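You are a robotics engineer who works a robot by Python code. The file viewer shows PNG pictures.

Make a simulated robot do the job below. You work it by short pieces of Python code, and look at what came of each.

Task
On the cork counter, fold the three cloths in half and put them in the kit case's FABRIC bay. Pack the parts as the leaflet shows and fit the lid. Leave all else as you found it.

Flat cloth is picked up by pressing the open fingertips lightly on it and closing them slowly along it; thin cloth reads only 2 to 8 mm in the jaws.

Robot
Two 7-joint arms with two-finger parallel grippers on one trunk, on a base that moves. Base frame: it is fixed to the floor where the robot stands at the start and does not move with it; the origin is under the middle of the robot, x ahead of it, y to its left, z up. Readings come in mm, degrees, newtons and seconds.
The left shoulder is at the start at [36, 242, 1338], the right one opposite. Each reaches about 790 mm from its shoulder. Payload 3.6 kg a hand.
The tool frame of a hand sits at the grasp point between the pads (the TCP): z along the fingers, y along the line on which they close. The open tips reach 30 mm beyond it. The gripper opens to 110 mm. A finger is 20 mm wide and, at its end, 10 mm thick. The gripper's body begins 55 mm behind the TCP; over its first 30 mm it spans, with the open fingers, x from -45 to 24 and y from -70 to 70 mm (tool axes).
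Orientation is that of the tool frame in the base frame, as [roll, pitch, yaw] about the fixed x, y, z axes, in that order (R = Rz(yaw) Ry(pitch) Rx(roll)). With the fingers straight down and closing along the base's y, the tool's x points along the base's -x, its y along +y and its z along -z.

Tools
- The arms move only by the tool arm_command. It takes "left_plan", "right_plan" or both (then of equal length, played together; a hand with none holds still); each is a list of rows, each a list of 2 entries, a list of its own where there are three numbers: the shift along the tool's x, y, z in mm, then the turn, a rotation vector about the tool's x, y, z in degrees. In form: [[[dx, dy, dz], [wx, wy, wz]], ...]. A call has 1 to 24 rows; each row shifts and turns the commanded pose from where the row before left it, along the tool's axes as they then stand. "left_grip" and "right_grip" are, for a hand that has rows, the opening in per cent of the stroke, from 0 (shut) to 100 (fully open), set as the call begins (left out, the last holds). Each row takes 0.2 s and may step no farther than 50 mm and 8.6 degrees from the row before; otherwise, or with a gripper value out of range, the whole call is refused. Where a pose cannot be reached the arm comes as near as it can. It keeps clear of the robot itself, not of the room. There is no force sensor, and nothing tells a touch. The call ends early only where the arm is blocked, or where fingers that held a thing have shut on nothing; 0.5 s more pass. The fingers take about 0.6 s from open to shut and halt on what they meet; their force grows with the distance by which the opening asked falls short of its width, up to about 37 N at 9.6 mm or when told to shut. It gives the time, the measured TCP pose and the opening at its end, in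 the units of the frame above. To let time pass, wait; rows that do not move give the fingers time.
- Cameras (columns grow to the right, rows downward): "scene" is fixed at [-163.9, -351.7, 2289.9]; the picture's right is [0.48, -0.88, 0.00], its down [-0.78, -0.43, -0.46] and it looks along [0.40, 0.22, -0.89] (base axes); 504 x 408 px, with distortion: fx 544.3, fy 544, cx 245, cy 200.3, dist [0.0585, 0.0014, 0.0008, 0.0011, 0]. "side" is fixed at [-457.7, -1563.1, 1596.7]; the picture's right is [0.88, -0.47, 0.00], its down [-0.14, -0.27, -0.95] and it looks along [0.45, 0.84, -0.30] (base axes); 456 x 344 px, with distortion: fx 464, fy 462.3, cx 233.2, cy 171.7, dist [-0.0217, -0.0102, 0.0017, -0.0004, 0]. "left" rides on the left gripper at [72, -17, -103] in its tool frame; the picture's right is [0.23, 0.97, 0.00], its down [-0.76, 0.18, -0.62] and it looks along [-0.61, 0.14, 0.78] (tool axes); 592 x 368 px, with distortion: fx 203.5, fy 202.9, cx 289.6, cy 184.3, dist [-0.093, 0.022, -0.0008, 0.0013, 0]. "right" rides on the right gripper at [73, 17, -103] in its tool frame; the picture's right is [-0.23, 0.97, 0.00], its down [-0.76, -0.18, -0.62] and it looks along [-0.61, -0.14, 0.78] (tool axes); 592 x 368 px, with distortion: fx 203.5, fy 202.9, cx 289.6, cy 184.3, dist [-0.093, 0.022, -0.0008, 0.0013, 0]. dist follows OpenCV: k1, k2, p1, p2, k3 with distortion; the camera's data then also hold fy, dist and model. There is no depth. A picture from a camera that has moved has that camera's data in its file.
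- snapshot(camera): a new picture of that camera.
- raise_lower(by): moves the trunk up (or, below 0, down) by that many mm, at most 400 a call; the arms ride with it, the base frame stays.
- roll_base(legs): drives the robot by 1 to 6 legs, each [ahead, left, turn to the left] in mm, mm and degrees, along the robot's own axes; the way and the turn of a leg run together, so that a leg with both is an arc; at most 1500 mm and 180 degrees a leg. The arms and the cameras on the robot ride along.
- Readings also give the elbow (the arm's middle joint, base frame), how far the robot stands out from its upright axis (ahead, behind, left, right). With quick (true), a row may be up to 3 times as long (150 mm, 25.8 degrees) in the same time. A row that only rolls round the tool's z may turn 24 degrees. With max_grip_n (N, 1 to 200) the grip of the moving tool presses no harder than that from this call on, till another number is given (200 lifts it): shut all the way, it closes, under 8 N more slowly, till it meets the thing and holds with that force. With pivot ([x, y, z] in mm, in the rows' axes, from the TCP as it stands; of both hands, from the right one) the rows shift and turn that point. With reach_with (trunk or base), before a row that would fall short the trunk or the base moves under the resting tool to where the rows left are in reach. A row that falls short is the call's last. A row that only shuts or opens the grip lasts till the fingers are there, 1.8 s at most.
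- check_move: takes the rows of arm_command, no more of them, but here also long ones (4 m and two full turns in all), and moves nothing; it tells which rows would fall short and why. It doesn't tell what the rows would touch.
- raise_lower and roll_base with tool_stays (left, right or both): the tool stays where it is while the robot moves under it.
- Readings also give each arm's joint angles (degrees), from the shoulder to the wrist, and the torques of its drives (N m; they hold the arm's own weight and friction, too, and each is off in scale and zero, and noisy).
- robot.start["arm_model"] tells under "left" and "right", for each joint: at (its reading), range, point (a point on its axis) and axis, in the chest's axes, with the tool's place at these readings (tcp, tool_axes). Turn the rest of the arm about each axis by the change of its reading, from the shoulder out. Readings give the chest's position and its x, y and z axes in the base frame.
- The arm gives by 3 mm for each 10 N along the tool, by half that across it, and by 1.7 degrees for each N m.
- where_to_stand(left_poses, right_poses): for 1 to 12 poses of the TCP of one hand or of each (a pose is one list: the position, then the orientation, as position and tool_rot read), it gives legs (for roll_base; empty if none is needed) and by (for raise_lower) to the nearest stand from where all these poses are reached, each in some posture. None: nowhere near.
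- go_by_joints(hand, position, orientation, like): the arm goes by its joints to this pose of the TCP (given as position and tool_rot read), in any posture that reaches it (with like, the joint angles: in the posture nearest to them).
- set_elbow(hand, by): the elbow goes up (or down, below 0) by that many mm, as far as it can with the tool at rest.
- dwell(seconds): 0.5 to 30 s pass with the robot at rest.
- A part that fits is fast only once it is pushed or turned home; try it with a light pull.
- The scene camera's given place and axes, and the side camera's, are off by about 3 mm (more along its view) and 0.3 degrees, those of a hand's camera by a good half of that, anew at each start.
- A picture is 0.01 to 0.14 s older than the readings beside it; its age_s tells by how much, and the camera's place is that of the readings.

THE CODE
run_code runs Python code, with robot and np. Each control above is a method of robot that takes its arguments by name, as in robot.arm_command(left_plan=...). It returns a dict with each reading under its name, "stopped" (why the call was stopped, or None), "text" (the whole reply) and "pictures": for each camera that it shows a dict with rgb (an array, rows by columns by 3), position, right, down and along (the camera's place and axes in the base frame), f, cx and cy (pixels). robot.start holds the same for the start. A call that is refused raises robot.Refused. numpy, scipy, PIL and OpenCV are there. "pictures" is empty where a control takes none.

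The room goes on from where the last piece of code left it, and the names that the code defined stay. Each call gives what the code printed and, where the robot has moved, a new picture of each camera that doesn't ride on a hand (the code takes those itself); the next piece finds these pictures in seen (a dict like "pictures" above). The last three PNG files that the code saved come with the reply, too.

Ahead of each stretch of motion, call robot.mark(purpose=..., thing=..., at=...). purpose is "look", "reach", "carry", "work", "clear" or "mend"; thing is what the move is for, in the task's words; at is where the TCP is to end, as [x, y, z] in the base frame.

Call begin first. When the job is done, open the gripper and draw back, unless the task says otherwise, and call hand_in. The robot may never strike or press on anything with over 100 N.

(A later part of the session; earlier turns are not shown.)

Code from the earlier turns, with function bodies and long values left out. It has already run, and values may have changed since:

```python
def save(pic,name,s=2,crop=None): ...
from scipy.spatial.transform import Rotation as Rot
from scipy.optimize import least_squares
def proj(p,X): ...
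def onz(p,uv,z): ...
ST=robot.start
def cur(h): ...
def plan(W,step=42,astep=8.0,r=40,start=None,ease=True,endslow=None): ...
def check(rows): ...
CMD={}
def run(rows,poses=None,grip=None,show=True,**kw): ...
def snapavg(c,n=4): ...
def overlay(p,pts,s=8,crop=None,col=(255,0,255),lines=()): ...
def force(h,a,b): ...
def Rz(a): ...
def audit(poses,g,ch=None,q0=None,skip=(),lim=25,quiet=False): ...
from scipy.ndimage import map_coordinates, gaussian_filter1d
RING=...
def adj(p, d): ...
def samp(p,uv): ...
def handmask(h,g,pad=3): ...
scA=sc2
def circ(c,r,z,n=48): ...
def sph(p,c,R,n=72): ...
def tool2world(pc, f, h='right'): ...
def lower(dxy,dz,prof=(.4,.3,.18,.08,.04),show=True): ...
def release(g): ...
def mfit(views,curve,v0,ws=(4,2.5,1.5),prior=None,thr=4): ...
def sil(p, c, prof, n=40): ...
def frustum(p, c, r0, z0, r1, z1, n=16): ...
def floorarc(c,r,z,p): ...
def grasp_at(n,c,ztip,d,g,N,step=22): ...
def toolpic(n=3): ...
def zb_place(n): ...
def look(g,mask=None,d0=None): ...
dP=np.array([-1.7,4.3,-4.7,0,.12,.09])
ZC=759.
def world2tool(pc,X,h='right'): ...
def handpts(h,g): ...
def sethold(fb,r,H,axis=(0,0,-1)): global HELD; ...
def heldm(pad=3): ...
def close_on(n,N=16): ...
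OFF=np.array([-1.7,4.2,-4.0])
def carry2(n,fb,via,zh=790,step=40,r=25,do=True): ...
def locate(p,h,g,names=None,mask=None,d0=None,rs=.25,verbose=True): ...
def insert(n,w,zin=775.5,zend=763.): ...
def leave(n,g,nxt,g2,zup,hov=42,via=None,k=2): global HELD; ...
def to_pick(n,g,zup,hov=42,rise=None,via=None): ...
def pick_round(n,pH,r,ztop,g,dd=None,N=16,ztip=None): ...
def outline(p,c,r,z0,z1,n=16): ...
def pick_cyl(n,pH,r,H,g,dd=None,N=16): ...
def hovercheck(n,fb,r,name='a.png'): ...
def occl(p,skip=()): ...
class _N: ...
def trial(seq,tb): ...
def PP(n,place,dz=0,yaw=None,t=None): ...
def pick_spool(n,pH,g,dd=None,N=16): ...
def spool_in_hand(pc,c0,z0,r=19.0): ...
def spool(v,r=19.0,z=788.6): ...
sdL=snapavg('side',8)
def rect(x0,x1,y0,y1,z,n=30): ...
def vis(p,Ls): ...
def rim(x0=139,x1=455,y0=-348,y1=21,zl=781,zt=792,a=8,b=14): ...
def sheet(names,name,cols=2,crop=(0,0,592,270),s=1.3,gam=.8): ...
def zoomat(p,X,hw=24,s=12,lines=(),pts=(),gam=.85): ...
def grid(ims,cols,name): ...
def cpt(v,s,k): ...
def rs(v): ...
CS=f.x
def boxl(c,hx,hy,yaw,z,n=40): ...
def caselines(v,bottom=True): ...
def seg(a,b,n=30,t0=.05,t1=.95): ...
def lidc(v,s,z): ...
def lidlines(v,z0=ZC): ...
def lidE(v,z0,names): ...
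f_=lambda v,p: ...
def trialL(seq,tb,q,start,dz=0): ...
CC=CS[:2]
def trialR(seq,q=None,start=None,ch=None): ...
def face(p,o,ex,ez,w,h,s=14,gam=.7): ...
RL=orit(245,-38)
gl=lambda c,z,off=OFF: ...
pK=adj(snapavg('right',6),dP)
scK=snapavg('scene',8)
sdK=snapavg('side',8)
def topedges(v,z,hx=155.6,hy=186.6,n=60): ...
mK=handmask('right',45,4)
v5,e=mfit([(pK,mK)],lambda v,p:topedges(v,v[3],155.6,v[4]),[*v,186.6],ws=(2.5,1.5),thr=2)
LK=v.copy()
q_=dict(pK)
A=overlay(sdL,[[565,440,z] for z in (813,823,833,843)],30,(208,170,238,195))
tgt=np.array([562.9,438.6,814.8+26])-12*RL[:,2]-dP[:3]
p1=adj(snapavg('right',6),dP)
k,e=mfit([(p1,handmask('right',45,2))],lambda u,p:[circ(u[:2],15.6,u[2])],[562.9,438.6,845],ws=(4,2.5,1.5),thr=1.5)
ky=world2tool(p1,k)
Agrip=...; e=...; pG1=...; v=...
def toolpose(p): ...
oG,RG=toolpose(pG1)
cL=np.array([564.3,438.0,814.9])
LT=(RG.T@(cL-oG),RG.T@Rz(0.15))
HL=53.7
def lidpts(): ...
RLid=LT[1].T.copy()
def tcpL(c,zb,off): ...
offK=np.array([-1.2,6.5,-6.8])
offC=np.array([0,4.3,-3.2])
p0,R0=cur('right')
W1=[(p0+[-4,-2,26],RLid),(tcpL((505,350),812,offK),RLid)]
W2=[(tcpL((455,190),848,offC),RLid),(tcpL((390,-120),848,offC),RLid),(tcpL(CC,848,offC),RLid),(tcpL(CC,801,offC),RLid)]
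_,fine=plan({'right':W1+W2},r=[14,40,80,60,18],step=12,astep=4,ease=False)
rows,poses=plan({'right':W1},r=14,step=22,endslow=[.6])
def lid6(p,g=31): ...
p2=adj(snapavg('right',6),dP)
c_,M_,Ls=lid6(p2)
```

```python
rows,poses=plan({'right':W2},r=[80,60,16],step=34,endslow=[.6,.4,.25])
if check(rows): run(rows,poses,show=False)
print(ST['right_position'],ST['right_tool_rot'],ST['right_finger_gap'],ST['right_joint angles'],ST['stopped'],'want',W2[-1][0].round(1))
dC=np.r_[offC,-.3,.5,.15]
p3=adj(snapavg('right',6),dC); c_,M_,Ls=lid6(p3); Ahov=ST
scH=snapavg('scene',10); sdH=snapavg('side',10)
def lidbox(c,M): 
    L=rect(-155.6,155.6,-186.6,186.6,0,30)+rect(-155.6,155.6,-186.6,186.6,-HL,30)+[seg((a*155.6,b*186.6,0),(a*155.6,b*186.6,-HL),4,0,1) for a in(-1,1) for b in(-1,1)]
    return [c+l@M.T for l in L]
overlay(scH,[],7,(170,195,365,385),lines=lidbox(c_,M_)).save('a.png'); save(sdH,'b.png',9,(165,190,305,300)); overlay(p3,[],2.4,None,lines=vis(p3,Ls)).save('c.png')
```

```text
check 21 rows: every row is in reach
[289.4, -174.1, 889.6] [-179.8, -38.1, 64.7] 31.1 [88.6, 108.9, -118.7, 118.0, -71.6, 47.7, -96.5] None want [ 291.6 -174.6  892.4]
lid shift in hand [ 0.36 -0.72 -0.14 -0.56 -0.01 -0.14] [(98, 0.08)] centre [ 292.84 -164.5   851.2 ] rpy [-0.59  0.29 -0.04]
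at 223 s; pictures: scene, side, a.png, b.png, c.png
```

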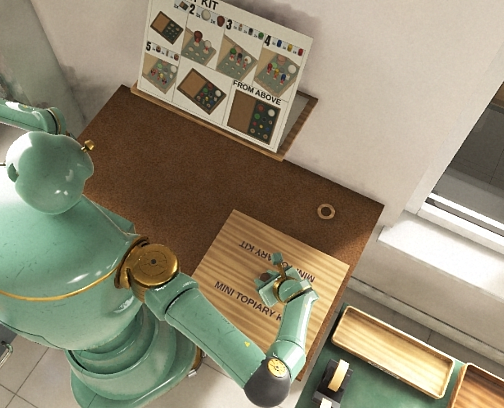

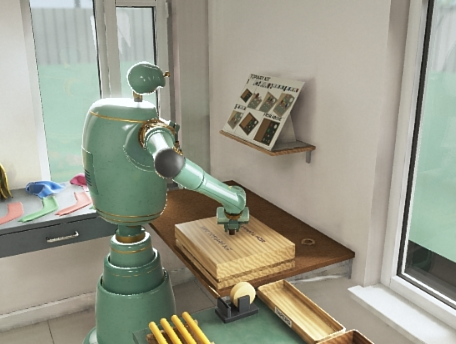

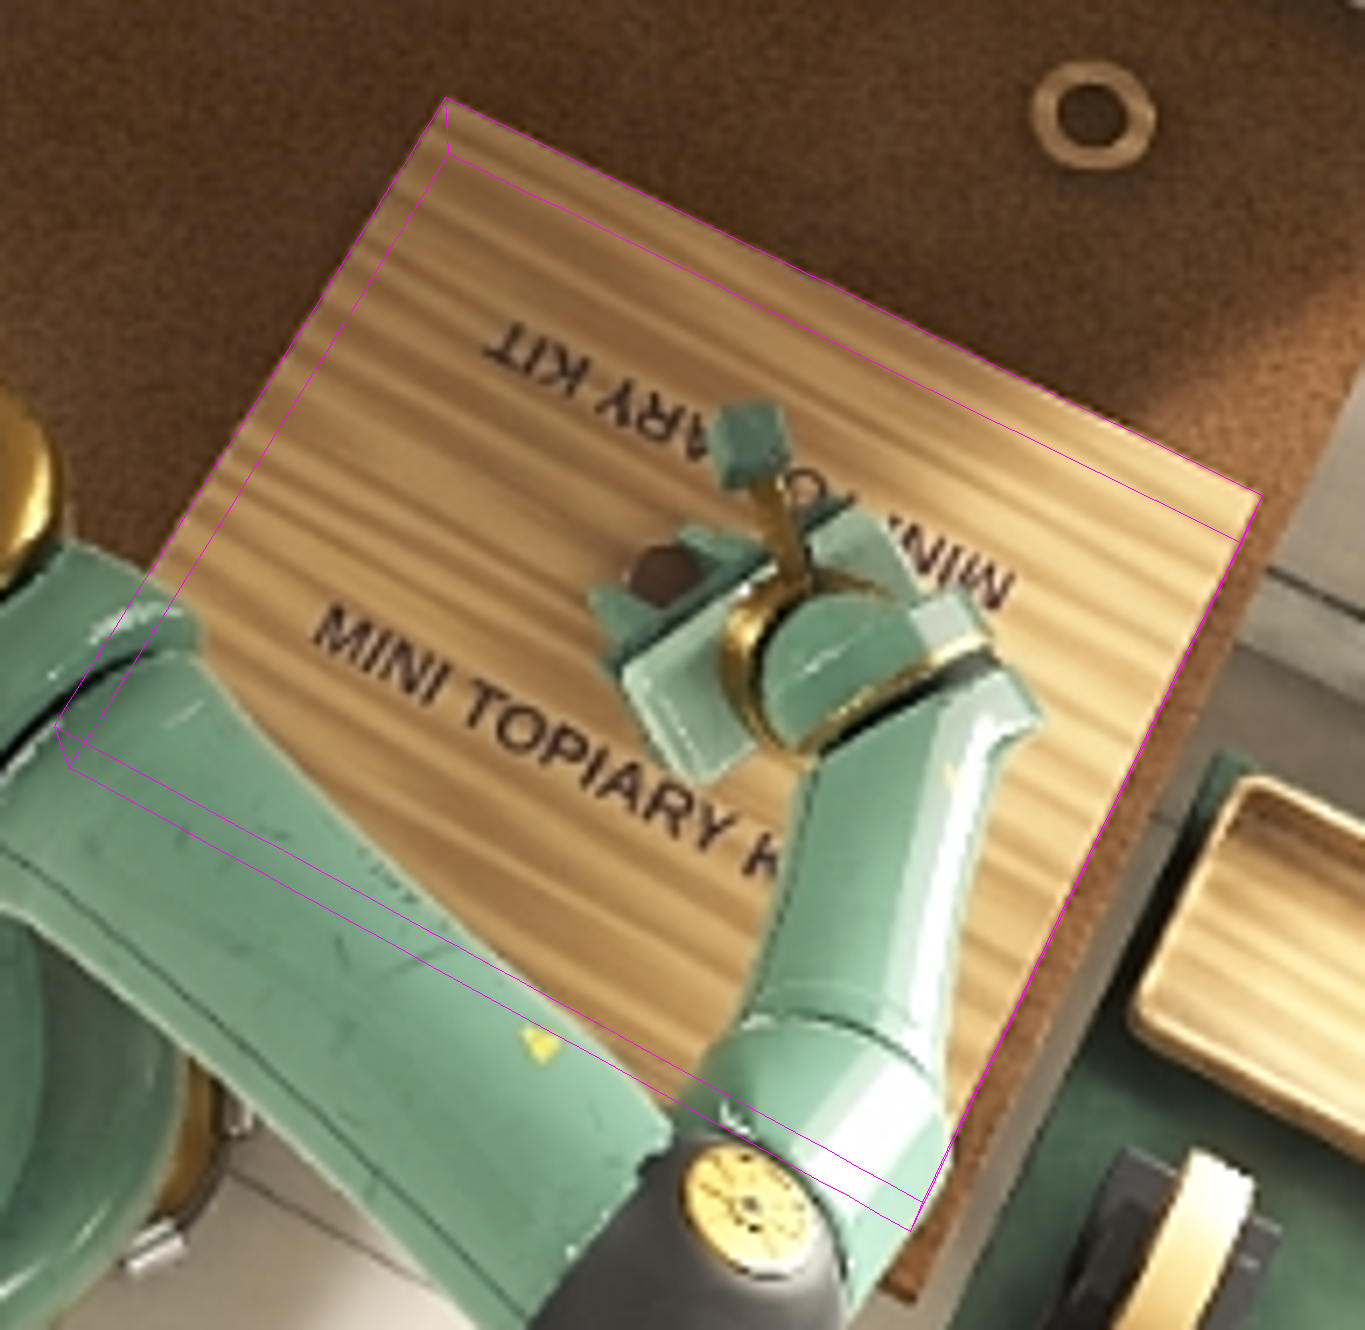

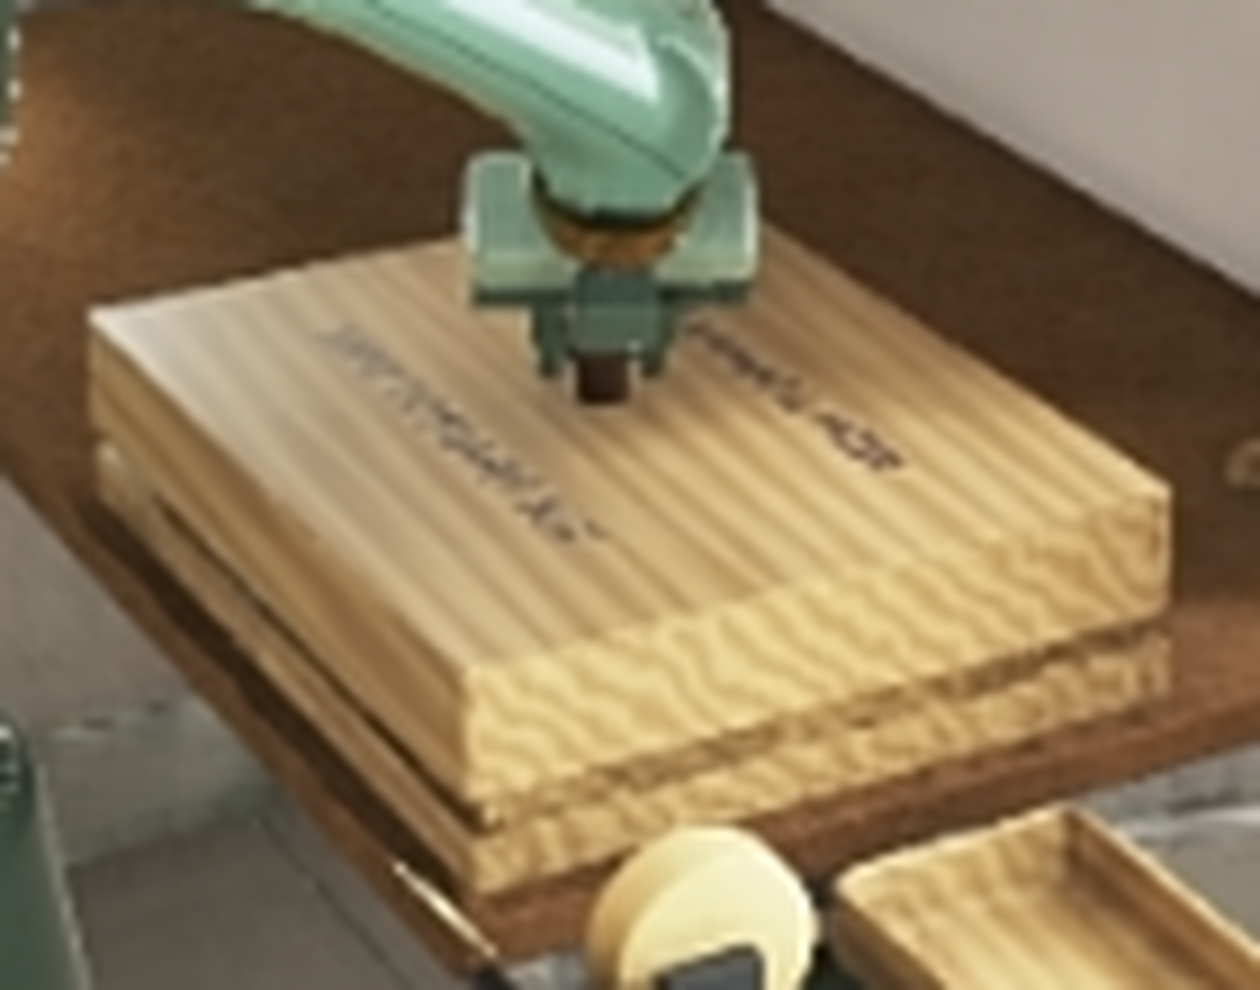

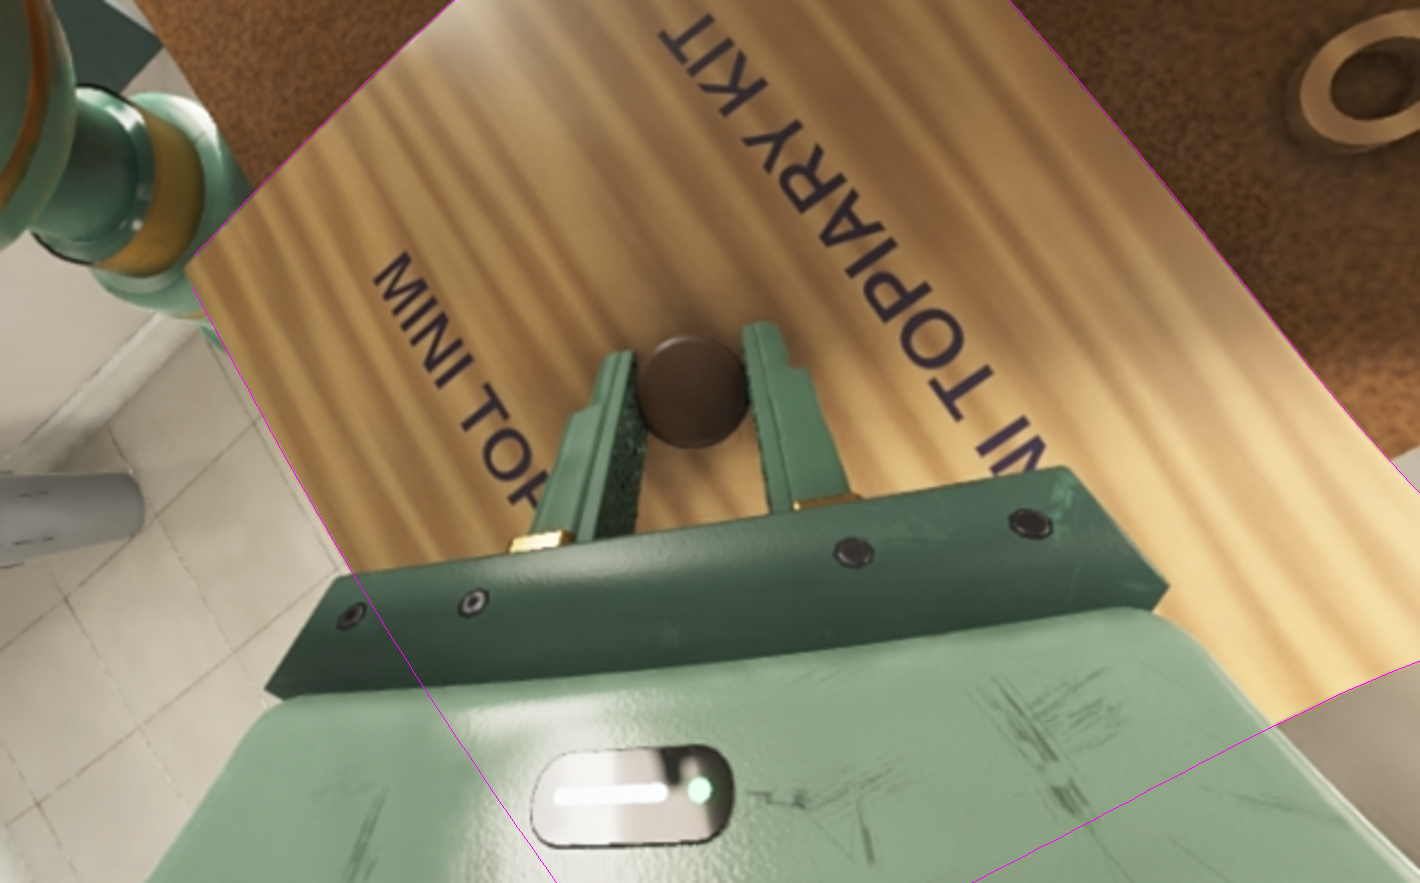

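```python
def edgefit(views,curve,v0,ws,prior=None,thr=2):
    # like mfit but windows in true pixels for every camera; curve(v,p)->(camera, lines)
    v=np.array(v0,float)
    def pts(p,v):
        cam,Ls=curve(v,p); U=[];N=[]
        for L in Ls:
            u=proj(cam,L); t=np.gradient(u,axis=0); t/=np.linalg.norm(t,axis=1)[:,None]+1e-9; U.append(u);N.append(np.c_[t[:,1],-t[:,0]])
        return np.vstack(U),np.vstack(N),np.concatenate([[i]*len(L) for i,L in enumerate(Ls)])
    for w in ws:
        D=[]
        for p in views:
            U,N,I_=pts(p,v); s=np.arange(-w-1,w+1.01,.125); Q=U[:,None]+N[:,None]*s[None,:,None]
            I=samp(p,Q.reshape(-1,2)).reshape(len(U),len(s),3); g=np.linalg.norm(gaussian_filter1d(I,3.5,axis=1,order=1),axis=2)*8
            j=np.argmax(g[:,7:-7],1)+7; ii=np.arange(len(U)); ok=(g[ii,j]>thr)&(j>7)&(j<len(s)-8)
            D.append((p,U+N*s[j][:,None],N,ok,I_))
        R_=lambda v:[((pts(p,v)[0]-T)*N).sum(1)[ok] for p,T,N,ok,I_ in D]
        f=least_squares(lambda v:np.concatenate(R_(v)+([np.atleast_1d(prior(v))] if prior else [])),v,loss='cauchy',f_scale=.3); v=f.x
    for (p,T,N,ok,I_),r in zip(D,R_(v)): print('  per line',[(int(i),int((I_[ok]==i).sum()),round(float(np.median(r[I_[ok]==i])),2)) for i in np.unique(I_[ok])],'mad',np.median(np.abs(r)).round(2))
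    return v
cx,cy,hx,hy,yw,zl,zt,a_,b_=CS
cp=lambda s,o,z:np.array([cx+s[0]*(hx-o),cy+s[1]*(hy-o),z])
SID={'N':((-1,-1),(-1,1)),'F':((1,-1),(1,1)),'L':((-1,1),(1,1)),'R':((-1,-1),(1,-1))}
ce=lambda k,o,z,t0=.05,t1=.95,n=40:seg(cp(SID[k][0],o,z),cp(SID[k][1],o,z),n,t0,t1)
pri=lambda v:np.r_[v[:3]/3,v[3:]/.3]*.5
# scene: empty-case picture for the rings, packed picture for the rim
print('scene rings'); dS1=edgefit([scA],lambda v,p:(adj(p,v),[circ(RING[k],RING[k][2],780,30) for k in RING]),np.zeros(6),(1.2,.8),prior=pri); print(dS1.round(2))
print('scene rim'); dS2=edgefit([scK],lambda v,p:(adj(p,v),[ce('F',0,zl),ce('L',0,zl),ce('R',0,zl),ce('N',0,ZC),ce('R',b_,zt),ce('L',b_,zt),ce('N',b_,zt),ce('F',b_,zt)]),np.zeros(6),(1.,.7),prior=pri); print(dS2.round(2))
X=np.array([[cx,cy,851.],[cx+155,cy+186,851],[cx+155,cy-186,851],[cx-155,cy-186,851]])
for d in (dS1,dS2): print([ (onz(scK,proj(adj(scK,d),[x])[0],851)-x)[:2].round(2).tolist() for x in X])
print('side rim'); dD=edgefit([sdK],lambda v,p:(adj(p,v),[ce('N',0,ZC),ce('R',0,ZC,.5,.95),ce('R',0,ZC,.03,.2,10),ce('L',a_,zt),ce('F',a_,zt,.62,.95,15),ce('F',a_,zt,.03,.3,15),ce('R',b_,zt,.03,.45,20),ce('N',b_,zt,.03,.45,20),seg(cp((1,-1),0,ZC+4),cp((1,-1),0,zl-3),8),seg(cp((-1,1),0,ZC+4),cp((-1,1),0,zl-3),8)]),np.zeros(6),(1.2,.8),prior=pri); print(dD.round(2), (proj(adj(sdK,dD),X)-proj(sdK,X)).round(2).tolist())
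```

```text
scene rings
  per line [(0, 22, 0.19), (1, 17, 0.14), (2, 22, 0.13), (3, 29, 0.12), (4, 22, 0.21), (5, 30, 0.21), (6, 30, 0.16), (7, 10, 0.17), (8, 30, 0.1), (9, 23, 0.1), (10, 20, -0.08)] mad 0.18
[ 0.21  0.35 -0.31 -0.03 -0.01  0.05]
scene rim
  per line [(0, 38, -0.3), (1, 18, 0.05), (2, 40, 0.07), (3, 40, 0.07), (4, 40, -0.05), (5, 39, 0.05), (6, 40, -0.05), (7, 40, 0.22)] mad 0.16
[ 0.2  -0.55  3.16 -0.01  0.02  0.1 ]
[[-0.13, 0.04], [0.1, -0.02], [-0.29, -0.13], [-0.33, 0.13]]
[[-0.21, -0.41], [-0.16, -1.03], [-0.83, -0.3], [-0.23, 0.24]]
side rim
  per line [(0, 40, -0.0), (1, 40, -0.01), (2, 9, -0.08), (3, 40, -0.06), (4, 15, -0.07), (5, 15, 0.04), (6, 19, 0.17), (7, 20, -0.09), (8, 8, -0.04), (9, 8, 0.55)] mad 0.08
[ 7.8   1.81  4.37 -0.08  0.3   0.  ] [[-0.78, -0.04], [-0.67, -0.3], [-0.71, -0.16], [-0.93, 0.3]]
at 223 s; pictures: none, as the robot has not moved
```

```python
def lidfit(sc_,sd_,c0,M0,show=True,useb=True):
    A_=adj(sc_,dS1); B_=adj(sd_,dD)
    def pose(v): return c0+v[:3],Rot.from_rotvec(v[3:6],degrees=True).as_matrix()@M0
    def cv(v,p):
        c,M=pose(v); P=lambda s,z:c+M@np.array([s[0]*155.6,s[1]*186.6,z]); E=lambda k,z,t0=.04,t1=.96,n=40:seg(P(SID[k][0],z),P(SID[k][1],z),n,t0,t1); Vt=lambda s:seg(P(s,-4),P(s,-HL+4),14,0,1)
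        if p is A_: return p,[E('F',0),E('L',0,.3,.97),E('R',0,.2,.97)]
        return p,[E('L',0,.03,.5,25),E('F',0,.03,.75),E('N',0,.05,.95),Vt((-1,1)),Vt((1,-1)),Vt((-1,-1))]+([E('R',-HL,.1,.95),E('N',-HL,.08,.7)] if useb else [])
    v=edgefit([A_,B_],cv,np.zeros(6),(1.6,1.,.8),prior=lambda v:np.r_[v[:3]/4,v[3:]/.6]*.4); c,M=pose(v); b=c+M@[0,0,-HL]
    print('top',c.round(2),'bottom',b.round(2),'rpy',Rot.from_matrix(M).as_euler('xyz',degrees=True).round(2),'| off',(b[:2]-CS[:2]).round(2))
    C4=[c+M@np.array([s[0]*155.6,s[1]*186.6,-HL]) for s in ((-1,-1),(1,-1),(1,1),(-1,1))]; print('corner z',[round(x[2],1) for x in C4])
    if show:
        overlay(A_,[],7,(170,195,365,385),lines=cv(v,A_)[1]).save('a.png'); overlay(B_,[],9,(165,190,305,300),lines=cv(v,B_)[1]+caselines(CS)[4:8]).save('b.png')
    return c,M
cF,MF=lidfit(scH,sdH,c_,M_)
_=lidfit(scH,sdH,c_+[1,1,1],np.eye(3),False,False)
```

```text
per line [(0, 40, 0.28), (1, 40, -0.07), (2, 40, 0.05)] mad 0.16
  per line [(0, 25, -0.08), (1, 40, -0.08), (2, 38, -0.12), (3, 13, 0.06), (4, 14, -0.06), (5, 14, 0.07), (6, 39, -0.1), (7, 40, -0.07)] mad 0.09
top [ 292.56 -163.59  849.94] bottom [ 292.61 -164.3   796.25] rpy [-0.75 -0.05 -0.05] | off [-2.71 -1.49]
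corner z [np.float64(798.5), np.float64(798.8), np.float64(793.9), np.float64(793.7)]
  per line [(0, 40, 0.19), (1, 40, 0.04), (2, 40, 0.04)] mad 0.09
  per line [(0, 25, -0.08), (1, 40, -0.07), (2, 39, -0.19), (3, 13, 0.04), (4, 14, 0.05), (5, 14, 0.12)] mad 0.18
top [ 292.78 -163.66  849.68] bottom [ 292.87 -164.24  795.98] rpy [-0.62 -0.09 -0.02] | off [-2.46 -1.43]
corner z [np.float64(797.7), np.float64(798.2), np.float64(794.2), np.float64(793.7)]
at 223 s; pictures: a.png, b.png
```

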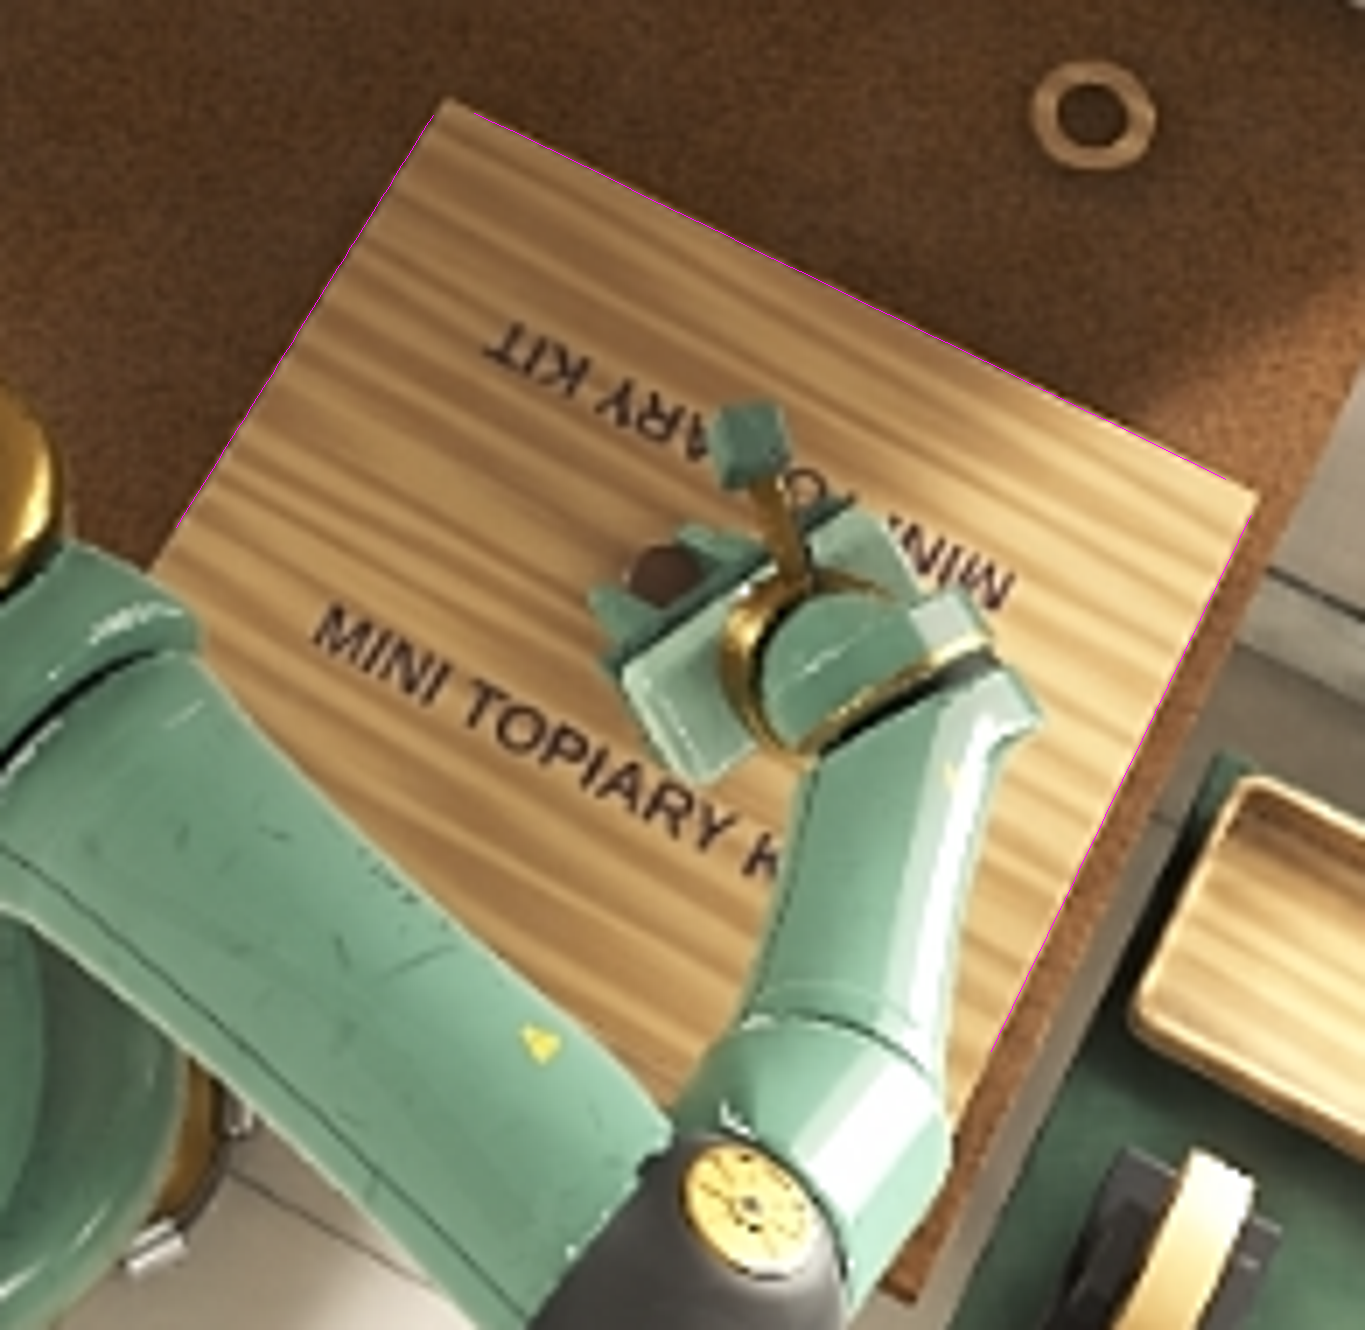

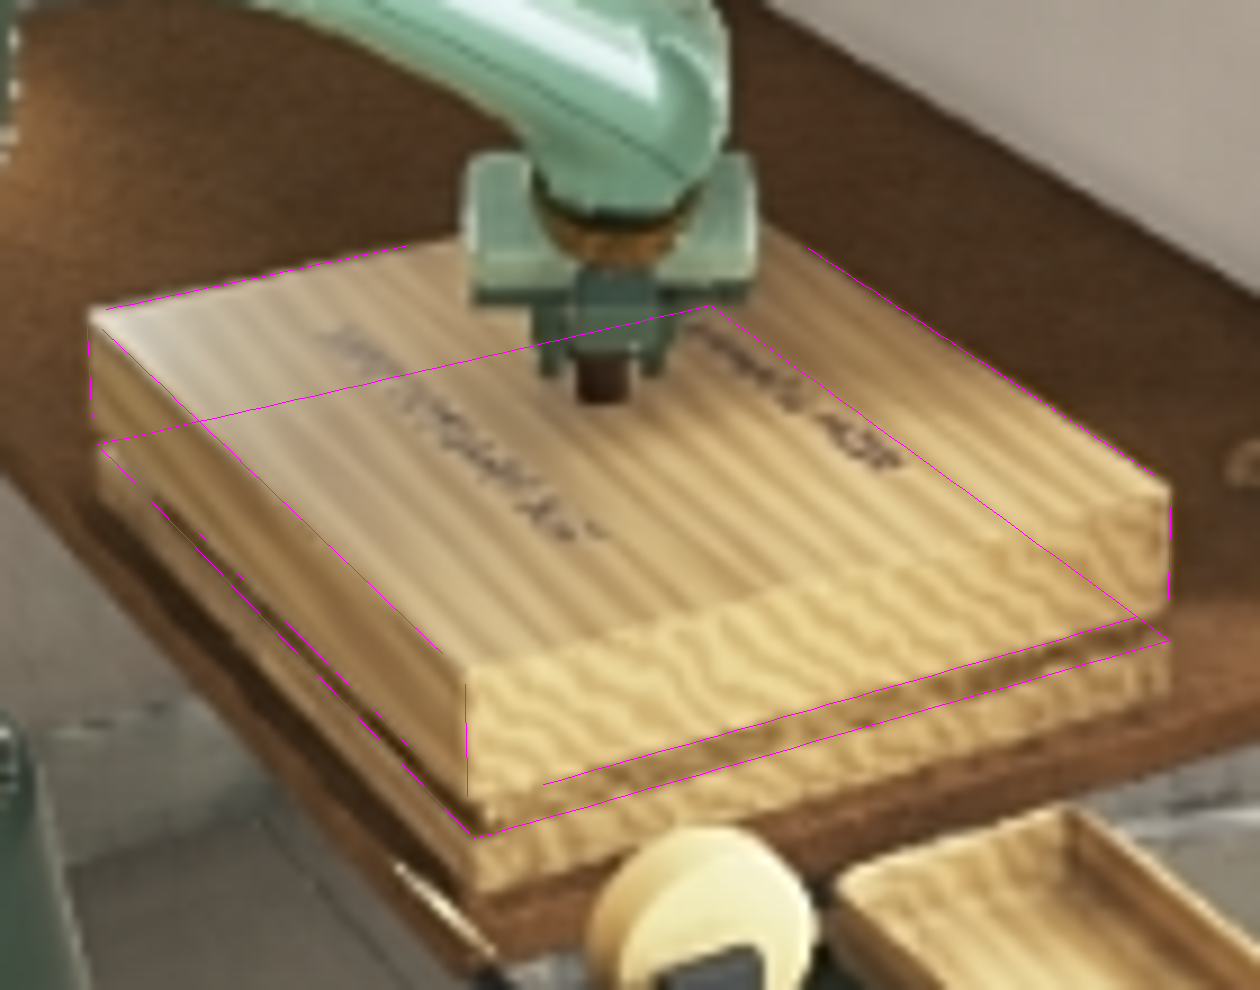

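```python
def lidmove(d,rv,b,n=2,prof=None):
    p,R=cur('right'); tc=p+offC; M=Rot.from_rotvec(rv,degrees=True).as_matrix(); dd=np.array(d,float)+(M-np.eye(3))@(tc-b); prof=np.array(prof or [1]*n,float); prof/=prof.sum(); A=ST
    rows={'right':[[(R.T@dd*w).tolist(),(R.T@np.array(rv,float)*w).tolist()] for w in prof]}
    o=run(rows,show=False); print('asked',dd.round(1),'moved',(np.array(o['right_position'])-A['right_position']).round(1),'at',o['right_position'],o['right_tool_rot'],'gap',o['right_finger_gap'],'dF',force('right',A,o),'dF hover',force('right',Ahov,o),o['stopped'])
def measure(show=True):
    p=adj(snapavg('right',6),dC); c,M,Ls=lid6(p); print('  hand: bottom off',((c+M@[0,0,-HL])-[*CS[:2],0]).round(2))
    return lidfit(snapavg('scene',10),snapavg('side',10),c,M,show)
lidmove((2.4,1.4,0.8),(0.65,0,0.03),cF+MF@[0,0,-HL])
cF,MF=measure()
```

```text
asked [2.4 0.4 0.7] moved [3.5 0.8 0.7] at [292.9, -173.3, 890.3] [-179.3, -38.9, 64.4] gap 31.1 dF [-1.9 -1.4  2. ] dF hover [-1.9 -1.4  2. ] None
lid shift in hand [ 0.35 -0.77 -0.16 -0.55 -0.   -0.13] [(98, 0.09)] centre [ 296.15 -163.31  851.93] rpy [ 0.35  0.29 -0.06]
  hand: bottom off [ 5.5000e-01 -1.7000e-01  7.9823e+02]
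  per line [(0, 40, 0.29), (1, 40, -0.07), (2, 40, 0.19)] mad 0.19
  per line [(0, 25, -0.07), (1, 40, -0.19), (2, 40, 0.02), (3, 12, 0.06), (4, 14, -0.0), (5, 14, 0.13), (6, 25, -0.43), (7, 36, -0.61)] mad 0.24
top [ 295.43 -162.61  851.13] bottom [ 295.63 -162.45  797.43] rpy [ 0.16 -0.21 -0.22] | off [0.31 0.35]
corner z [np.float64(796.3), np.float64(797.5), np.float64(798.5), np.float64(797.4)]
at 224 s; pictures: scene, side, a.png, b.png
```

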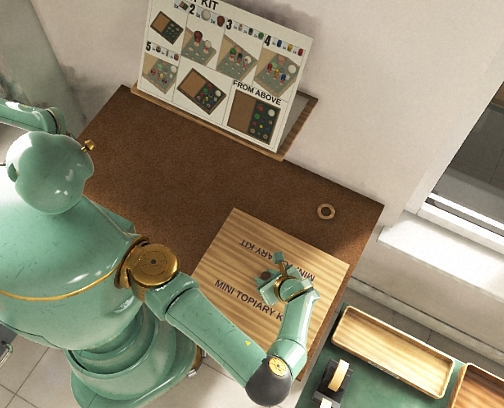

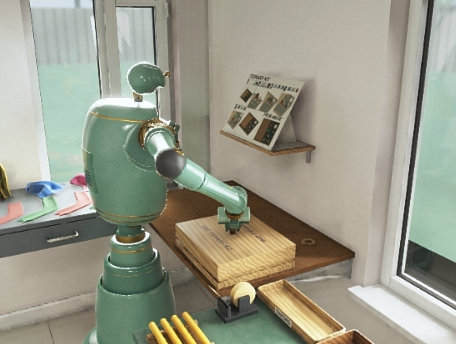

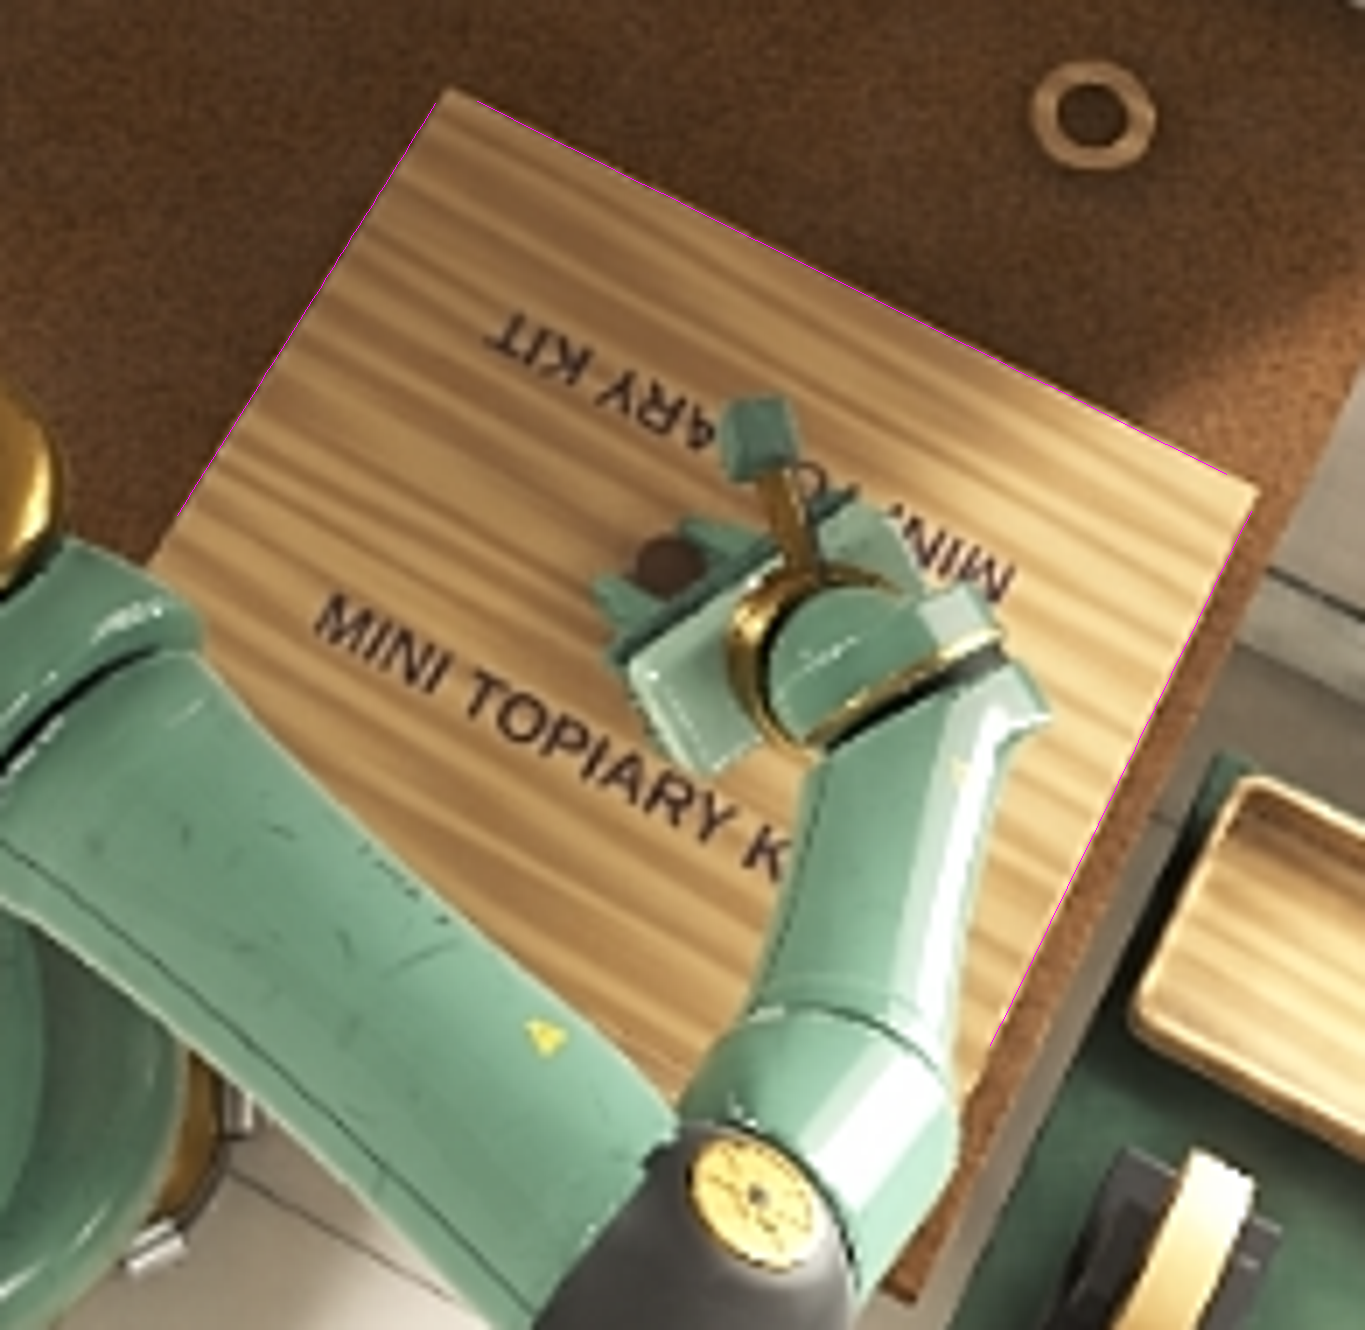

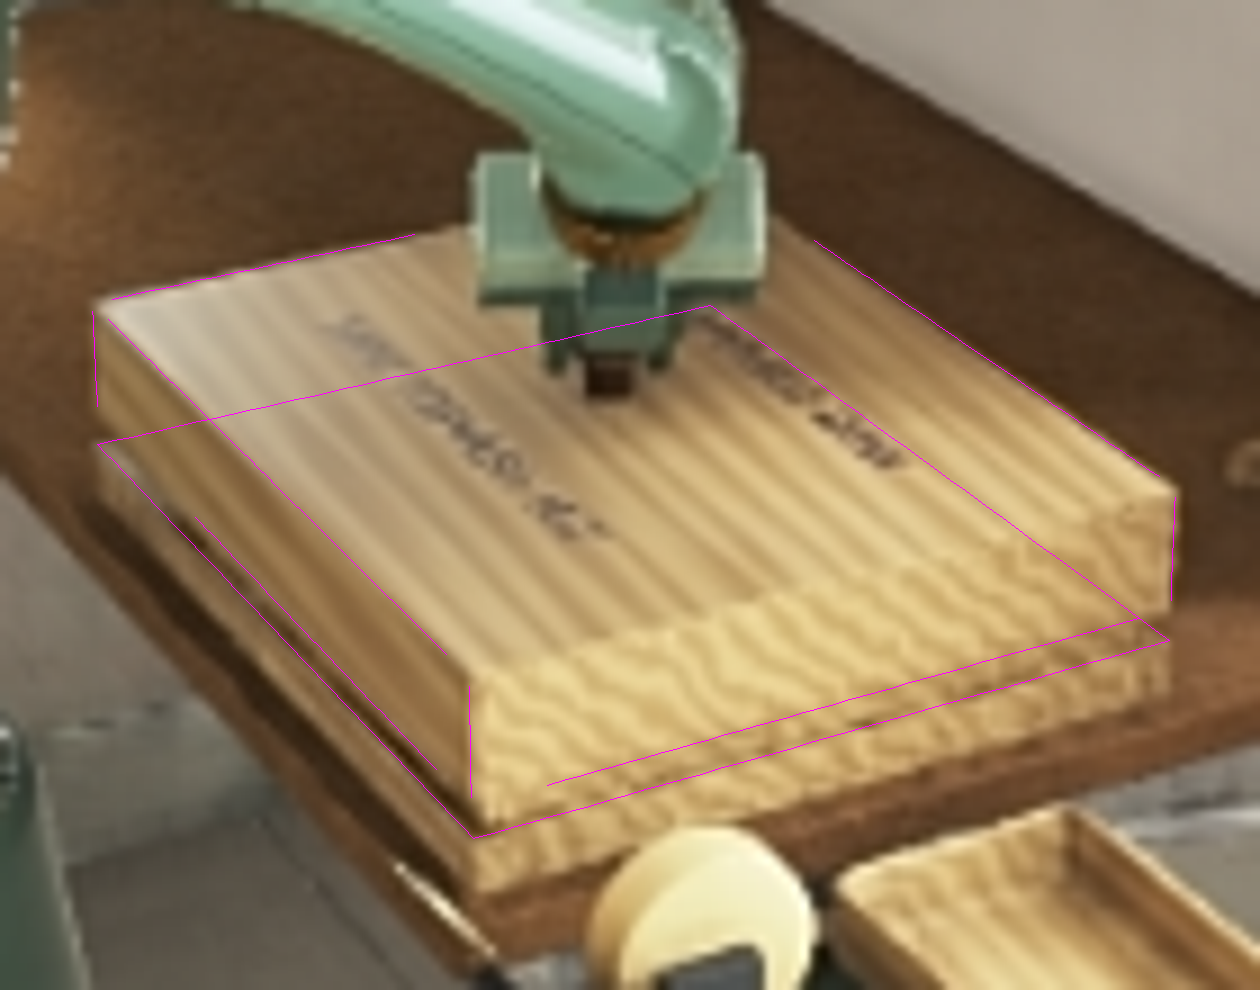

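```python
b=cF+MF@[0,0,-HL]
lidmove((-0.2,0,-11),(-0.15,0,0.1),b,prof=[.3,.25,.25,.2])
cF,MF=measure()
```

```text
asked [ -0.2   0.2 -11. ] moved [ -0.1  -0.1 -11.4] at [292.8, -173.4, 878.9] [-179.3, -38.9, 64.3] gap 31.1 dF [-0.8  0.2  0.2] dF hover [-2.7 -1.2  2.3] None
lid shift in hand [-0.18 -0.48  0.06 -0.86 -0.05 -0.23] [(97, 0.07)] centre [ 295.65 -163.12  840.45] rpy [ 0.01  0.34 -0.19]
  hand: bottom off [ 1.0000e-02 -3.0000e-01  7.8675e+02]
  per line [(0, 40, 0.28), (1, 40, -0.07), (2, 40, 0.16)] mad 0.17
  per line [(0, 25, -0.08), (1, 40, -0.23), (2, 40, -0.19), (3, 13, -0.07), (4, 14, 0.13), (5, 14, 0.13), (6, 37, -0.08), (7, 29, 0.17)] mad 0.19
top [ 295.33 -162.46  840.14] bottom [ 295.22 -162.7   786.44] rpy [-0.25  0.12 -0.21] | off [-0.1   0.11]
corner z [np.float64(787.6), np.float64(786.9), np.float64(785.3), np.float64(785.9)]
at 225 s; pictures: scene, side, a.png, b.png
```

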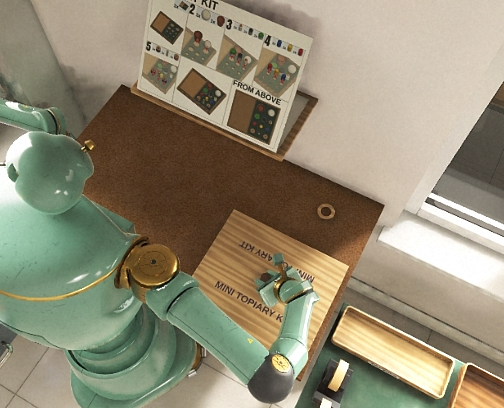

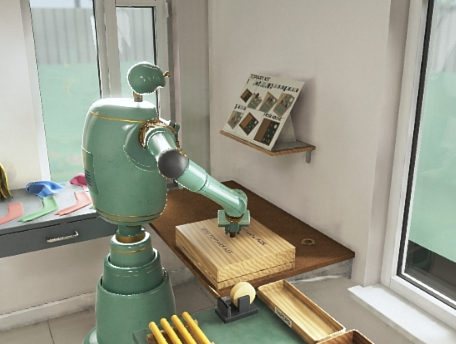

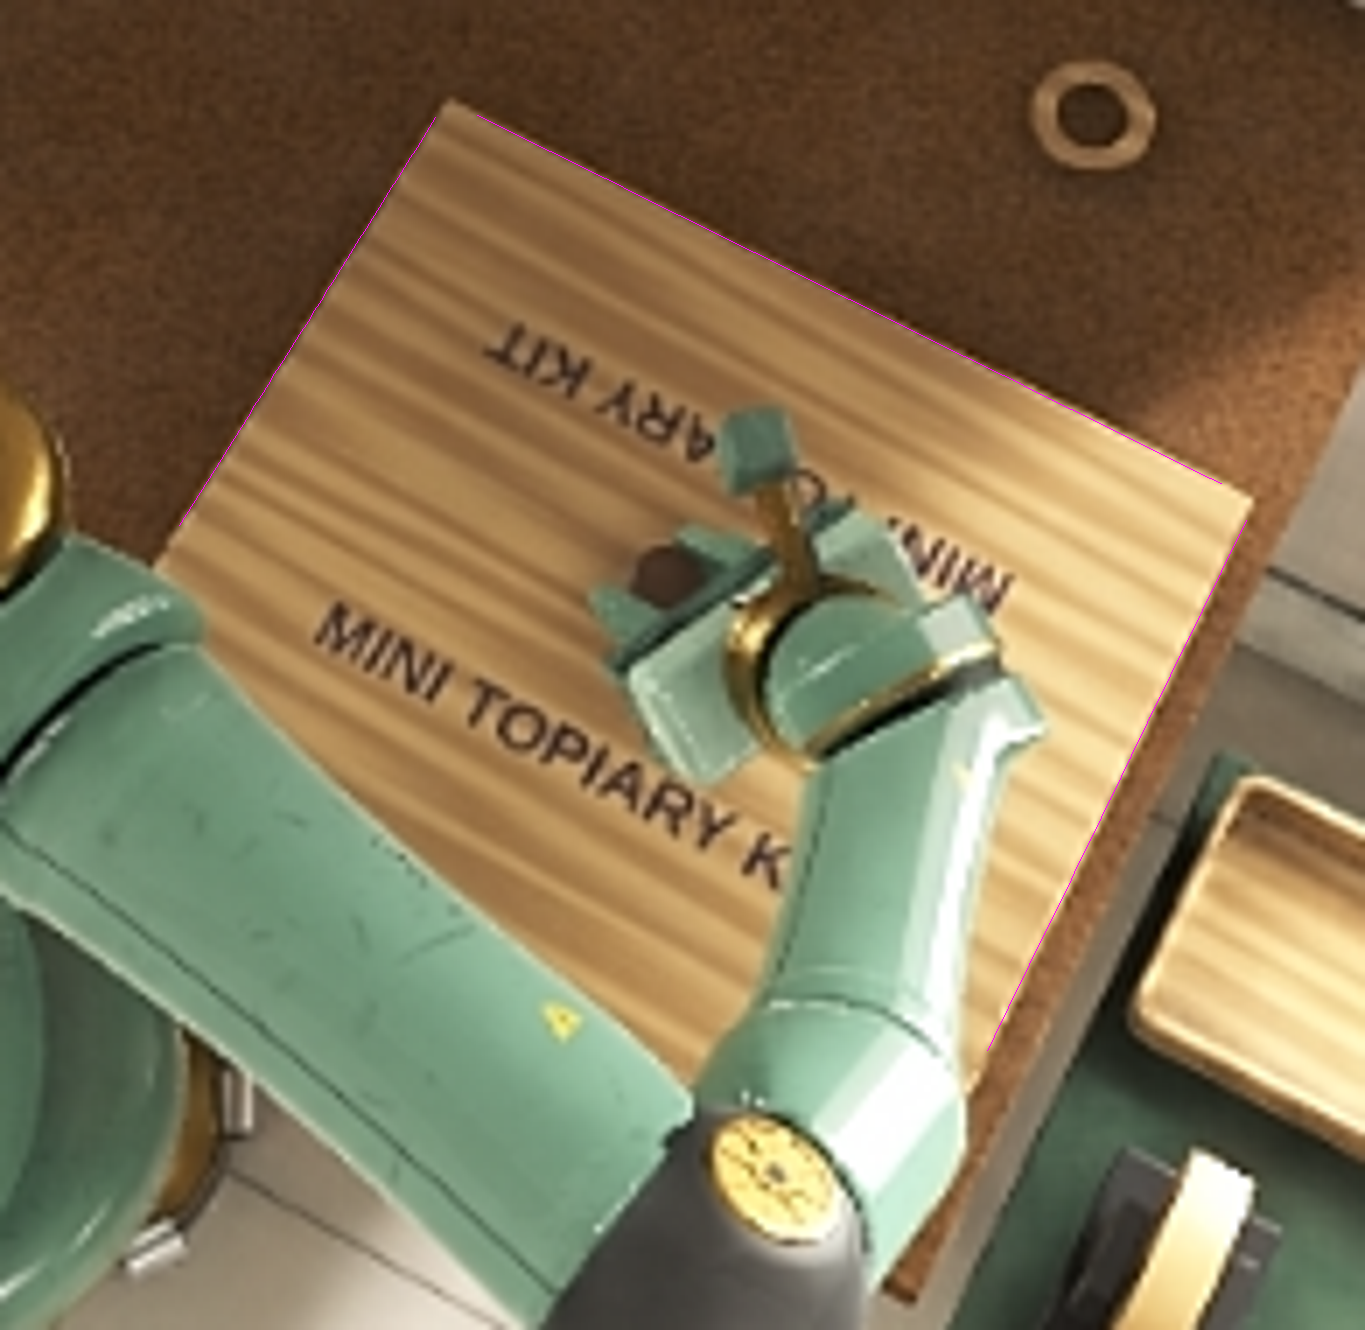

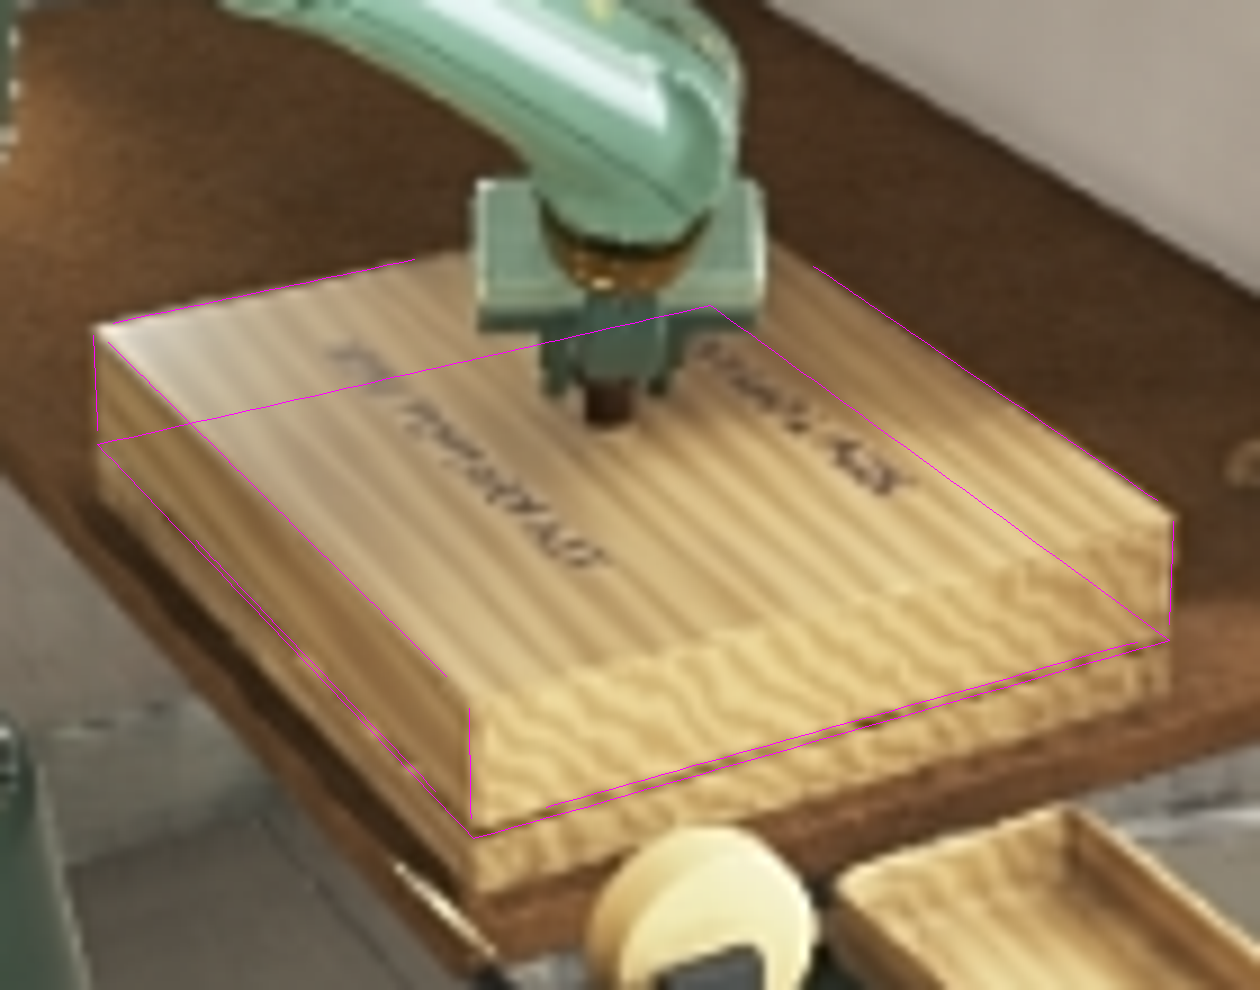

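```python
robot.mark(purpose='work',thing='lid',at=[292.8,-173.4,875.5])
b=cF+MF@[0,0,-HL]
lidmove((0.7,1.5,-9.5),(0,0,0),b,prof=[.3,.25,.2,.15,.1])
cF,MF=measure(); Apress=ST
```

```text
asked [ 0.7  1.5 -9.5] moved [-0.3  0.4 -2.8] at [292.5, -173.0, 876.1] [-179.3, -39.1, 64.4] gap 31.1 dF [-1.5 -3.2 22.1] dF hover [-4.3 -4.4 24.4] None
lid shift in hand [-0.26 -0.6   0.12 -1.07  0.01 -0.23] [(96, 0.07)] centre [ 295.38 -162.54  838.16] rpy [ 0.02  0.21 -0.11]
  hand: bottom off [-1.4000e-01  2.9000e-01  7.8446e+02]
  per line [(0, 40, 0.35), (1, 40, -0.09), (2, 39, 0.19)] mad 0.21
  per line [(0, 25, 0.02), (1, 40, -0.15), (2, 33, 0.01), (3, 13, 0.02), (4, 14, 0.07), (5, 14, 0.11), (6, 22, -0.11), (7, 31, -0.51)] mad 0.2
top [ 295.   -162.28  836.79] bottom [ 295.26 -162.12  783.09] rpy [ 0.17 -0.28 -0.08] | off [-0.06  0.69]
corner z [np.float64(781.7), np.float64(783.3), np.float64(784.4), np.float64(782.9)]
at 227 s; pictures: scene, side, a.png, b.png
```

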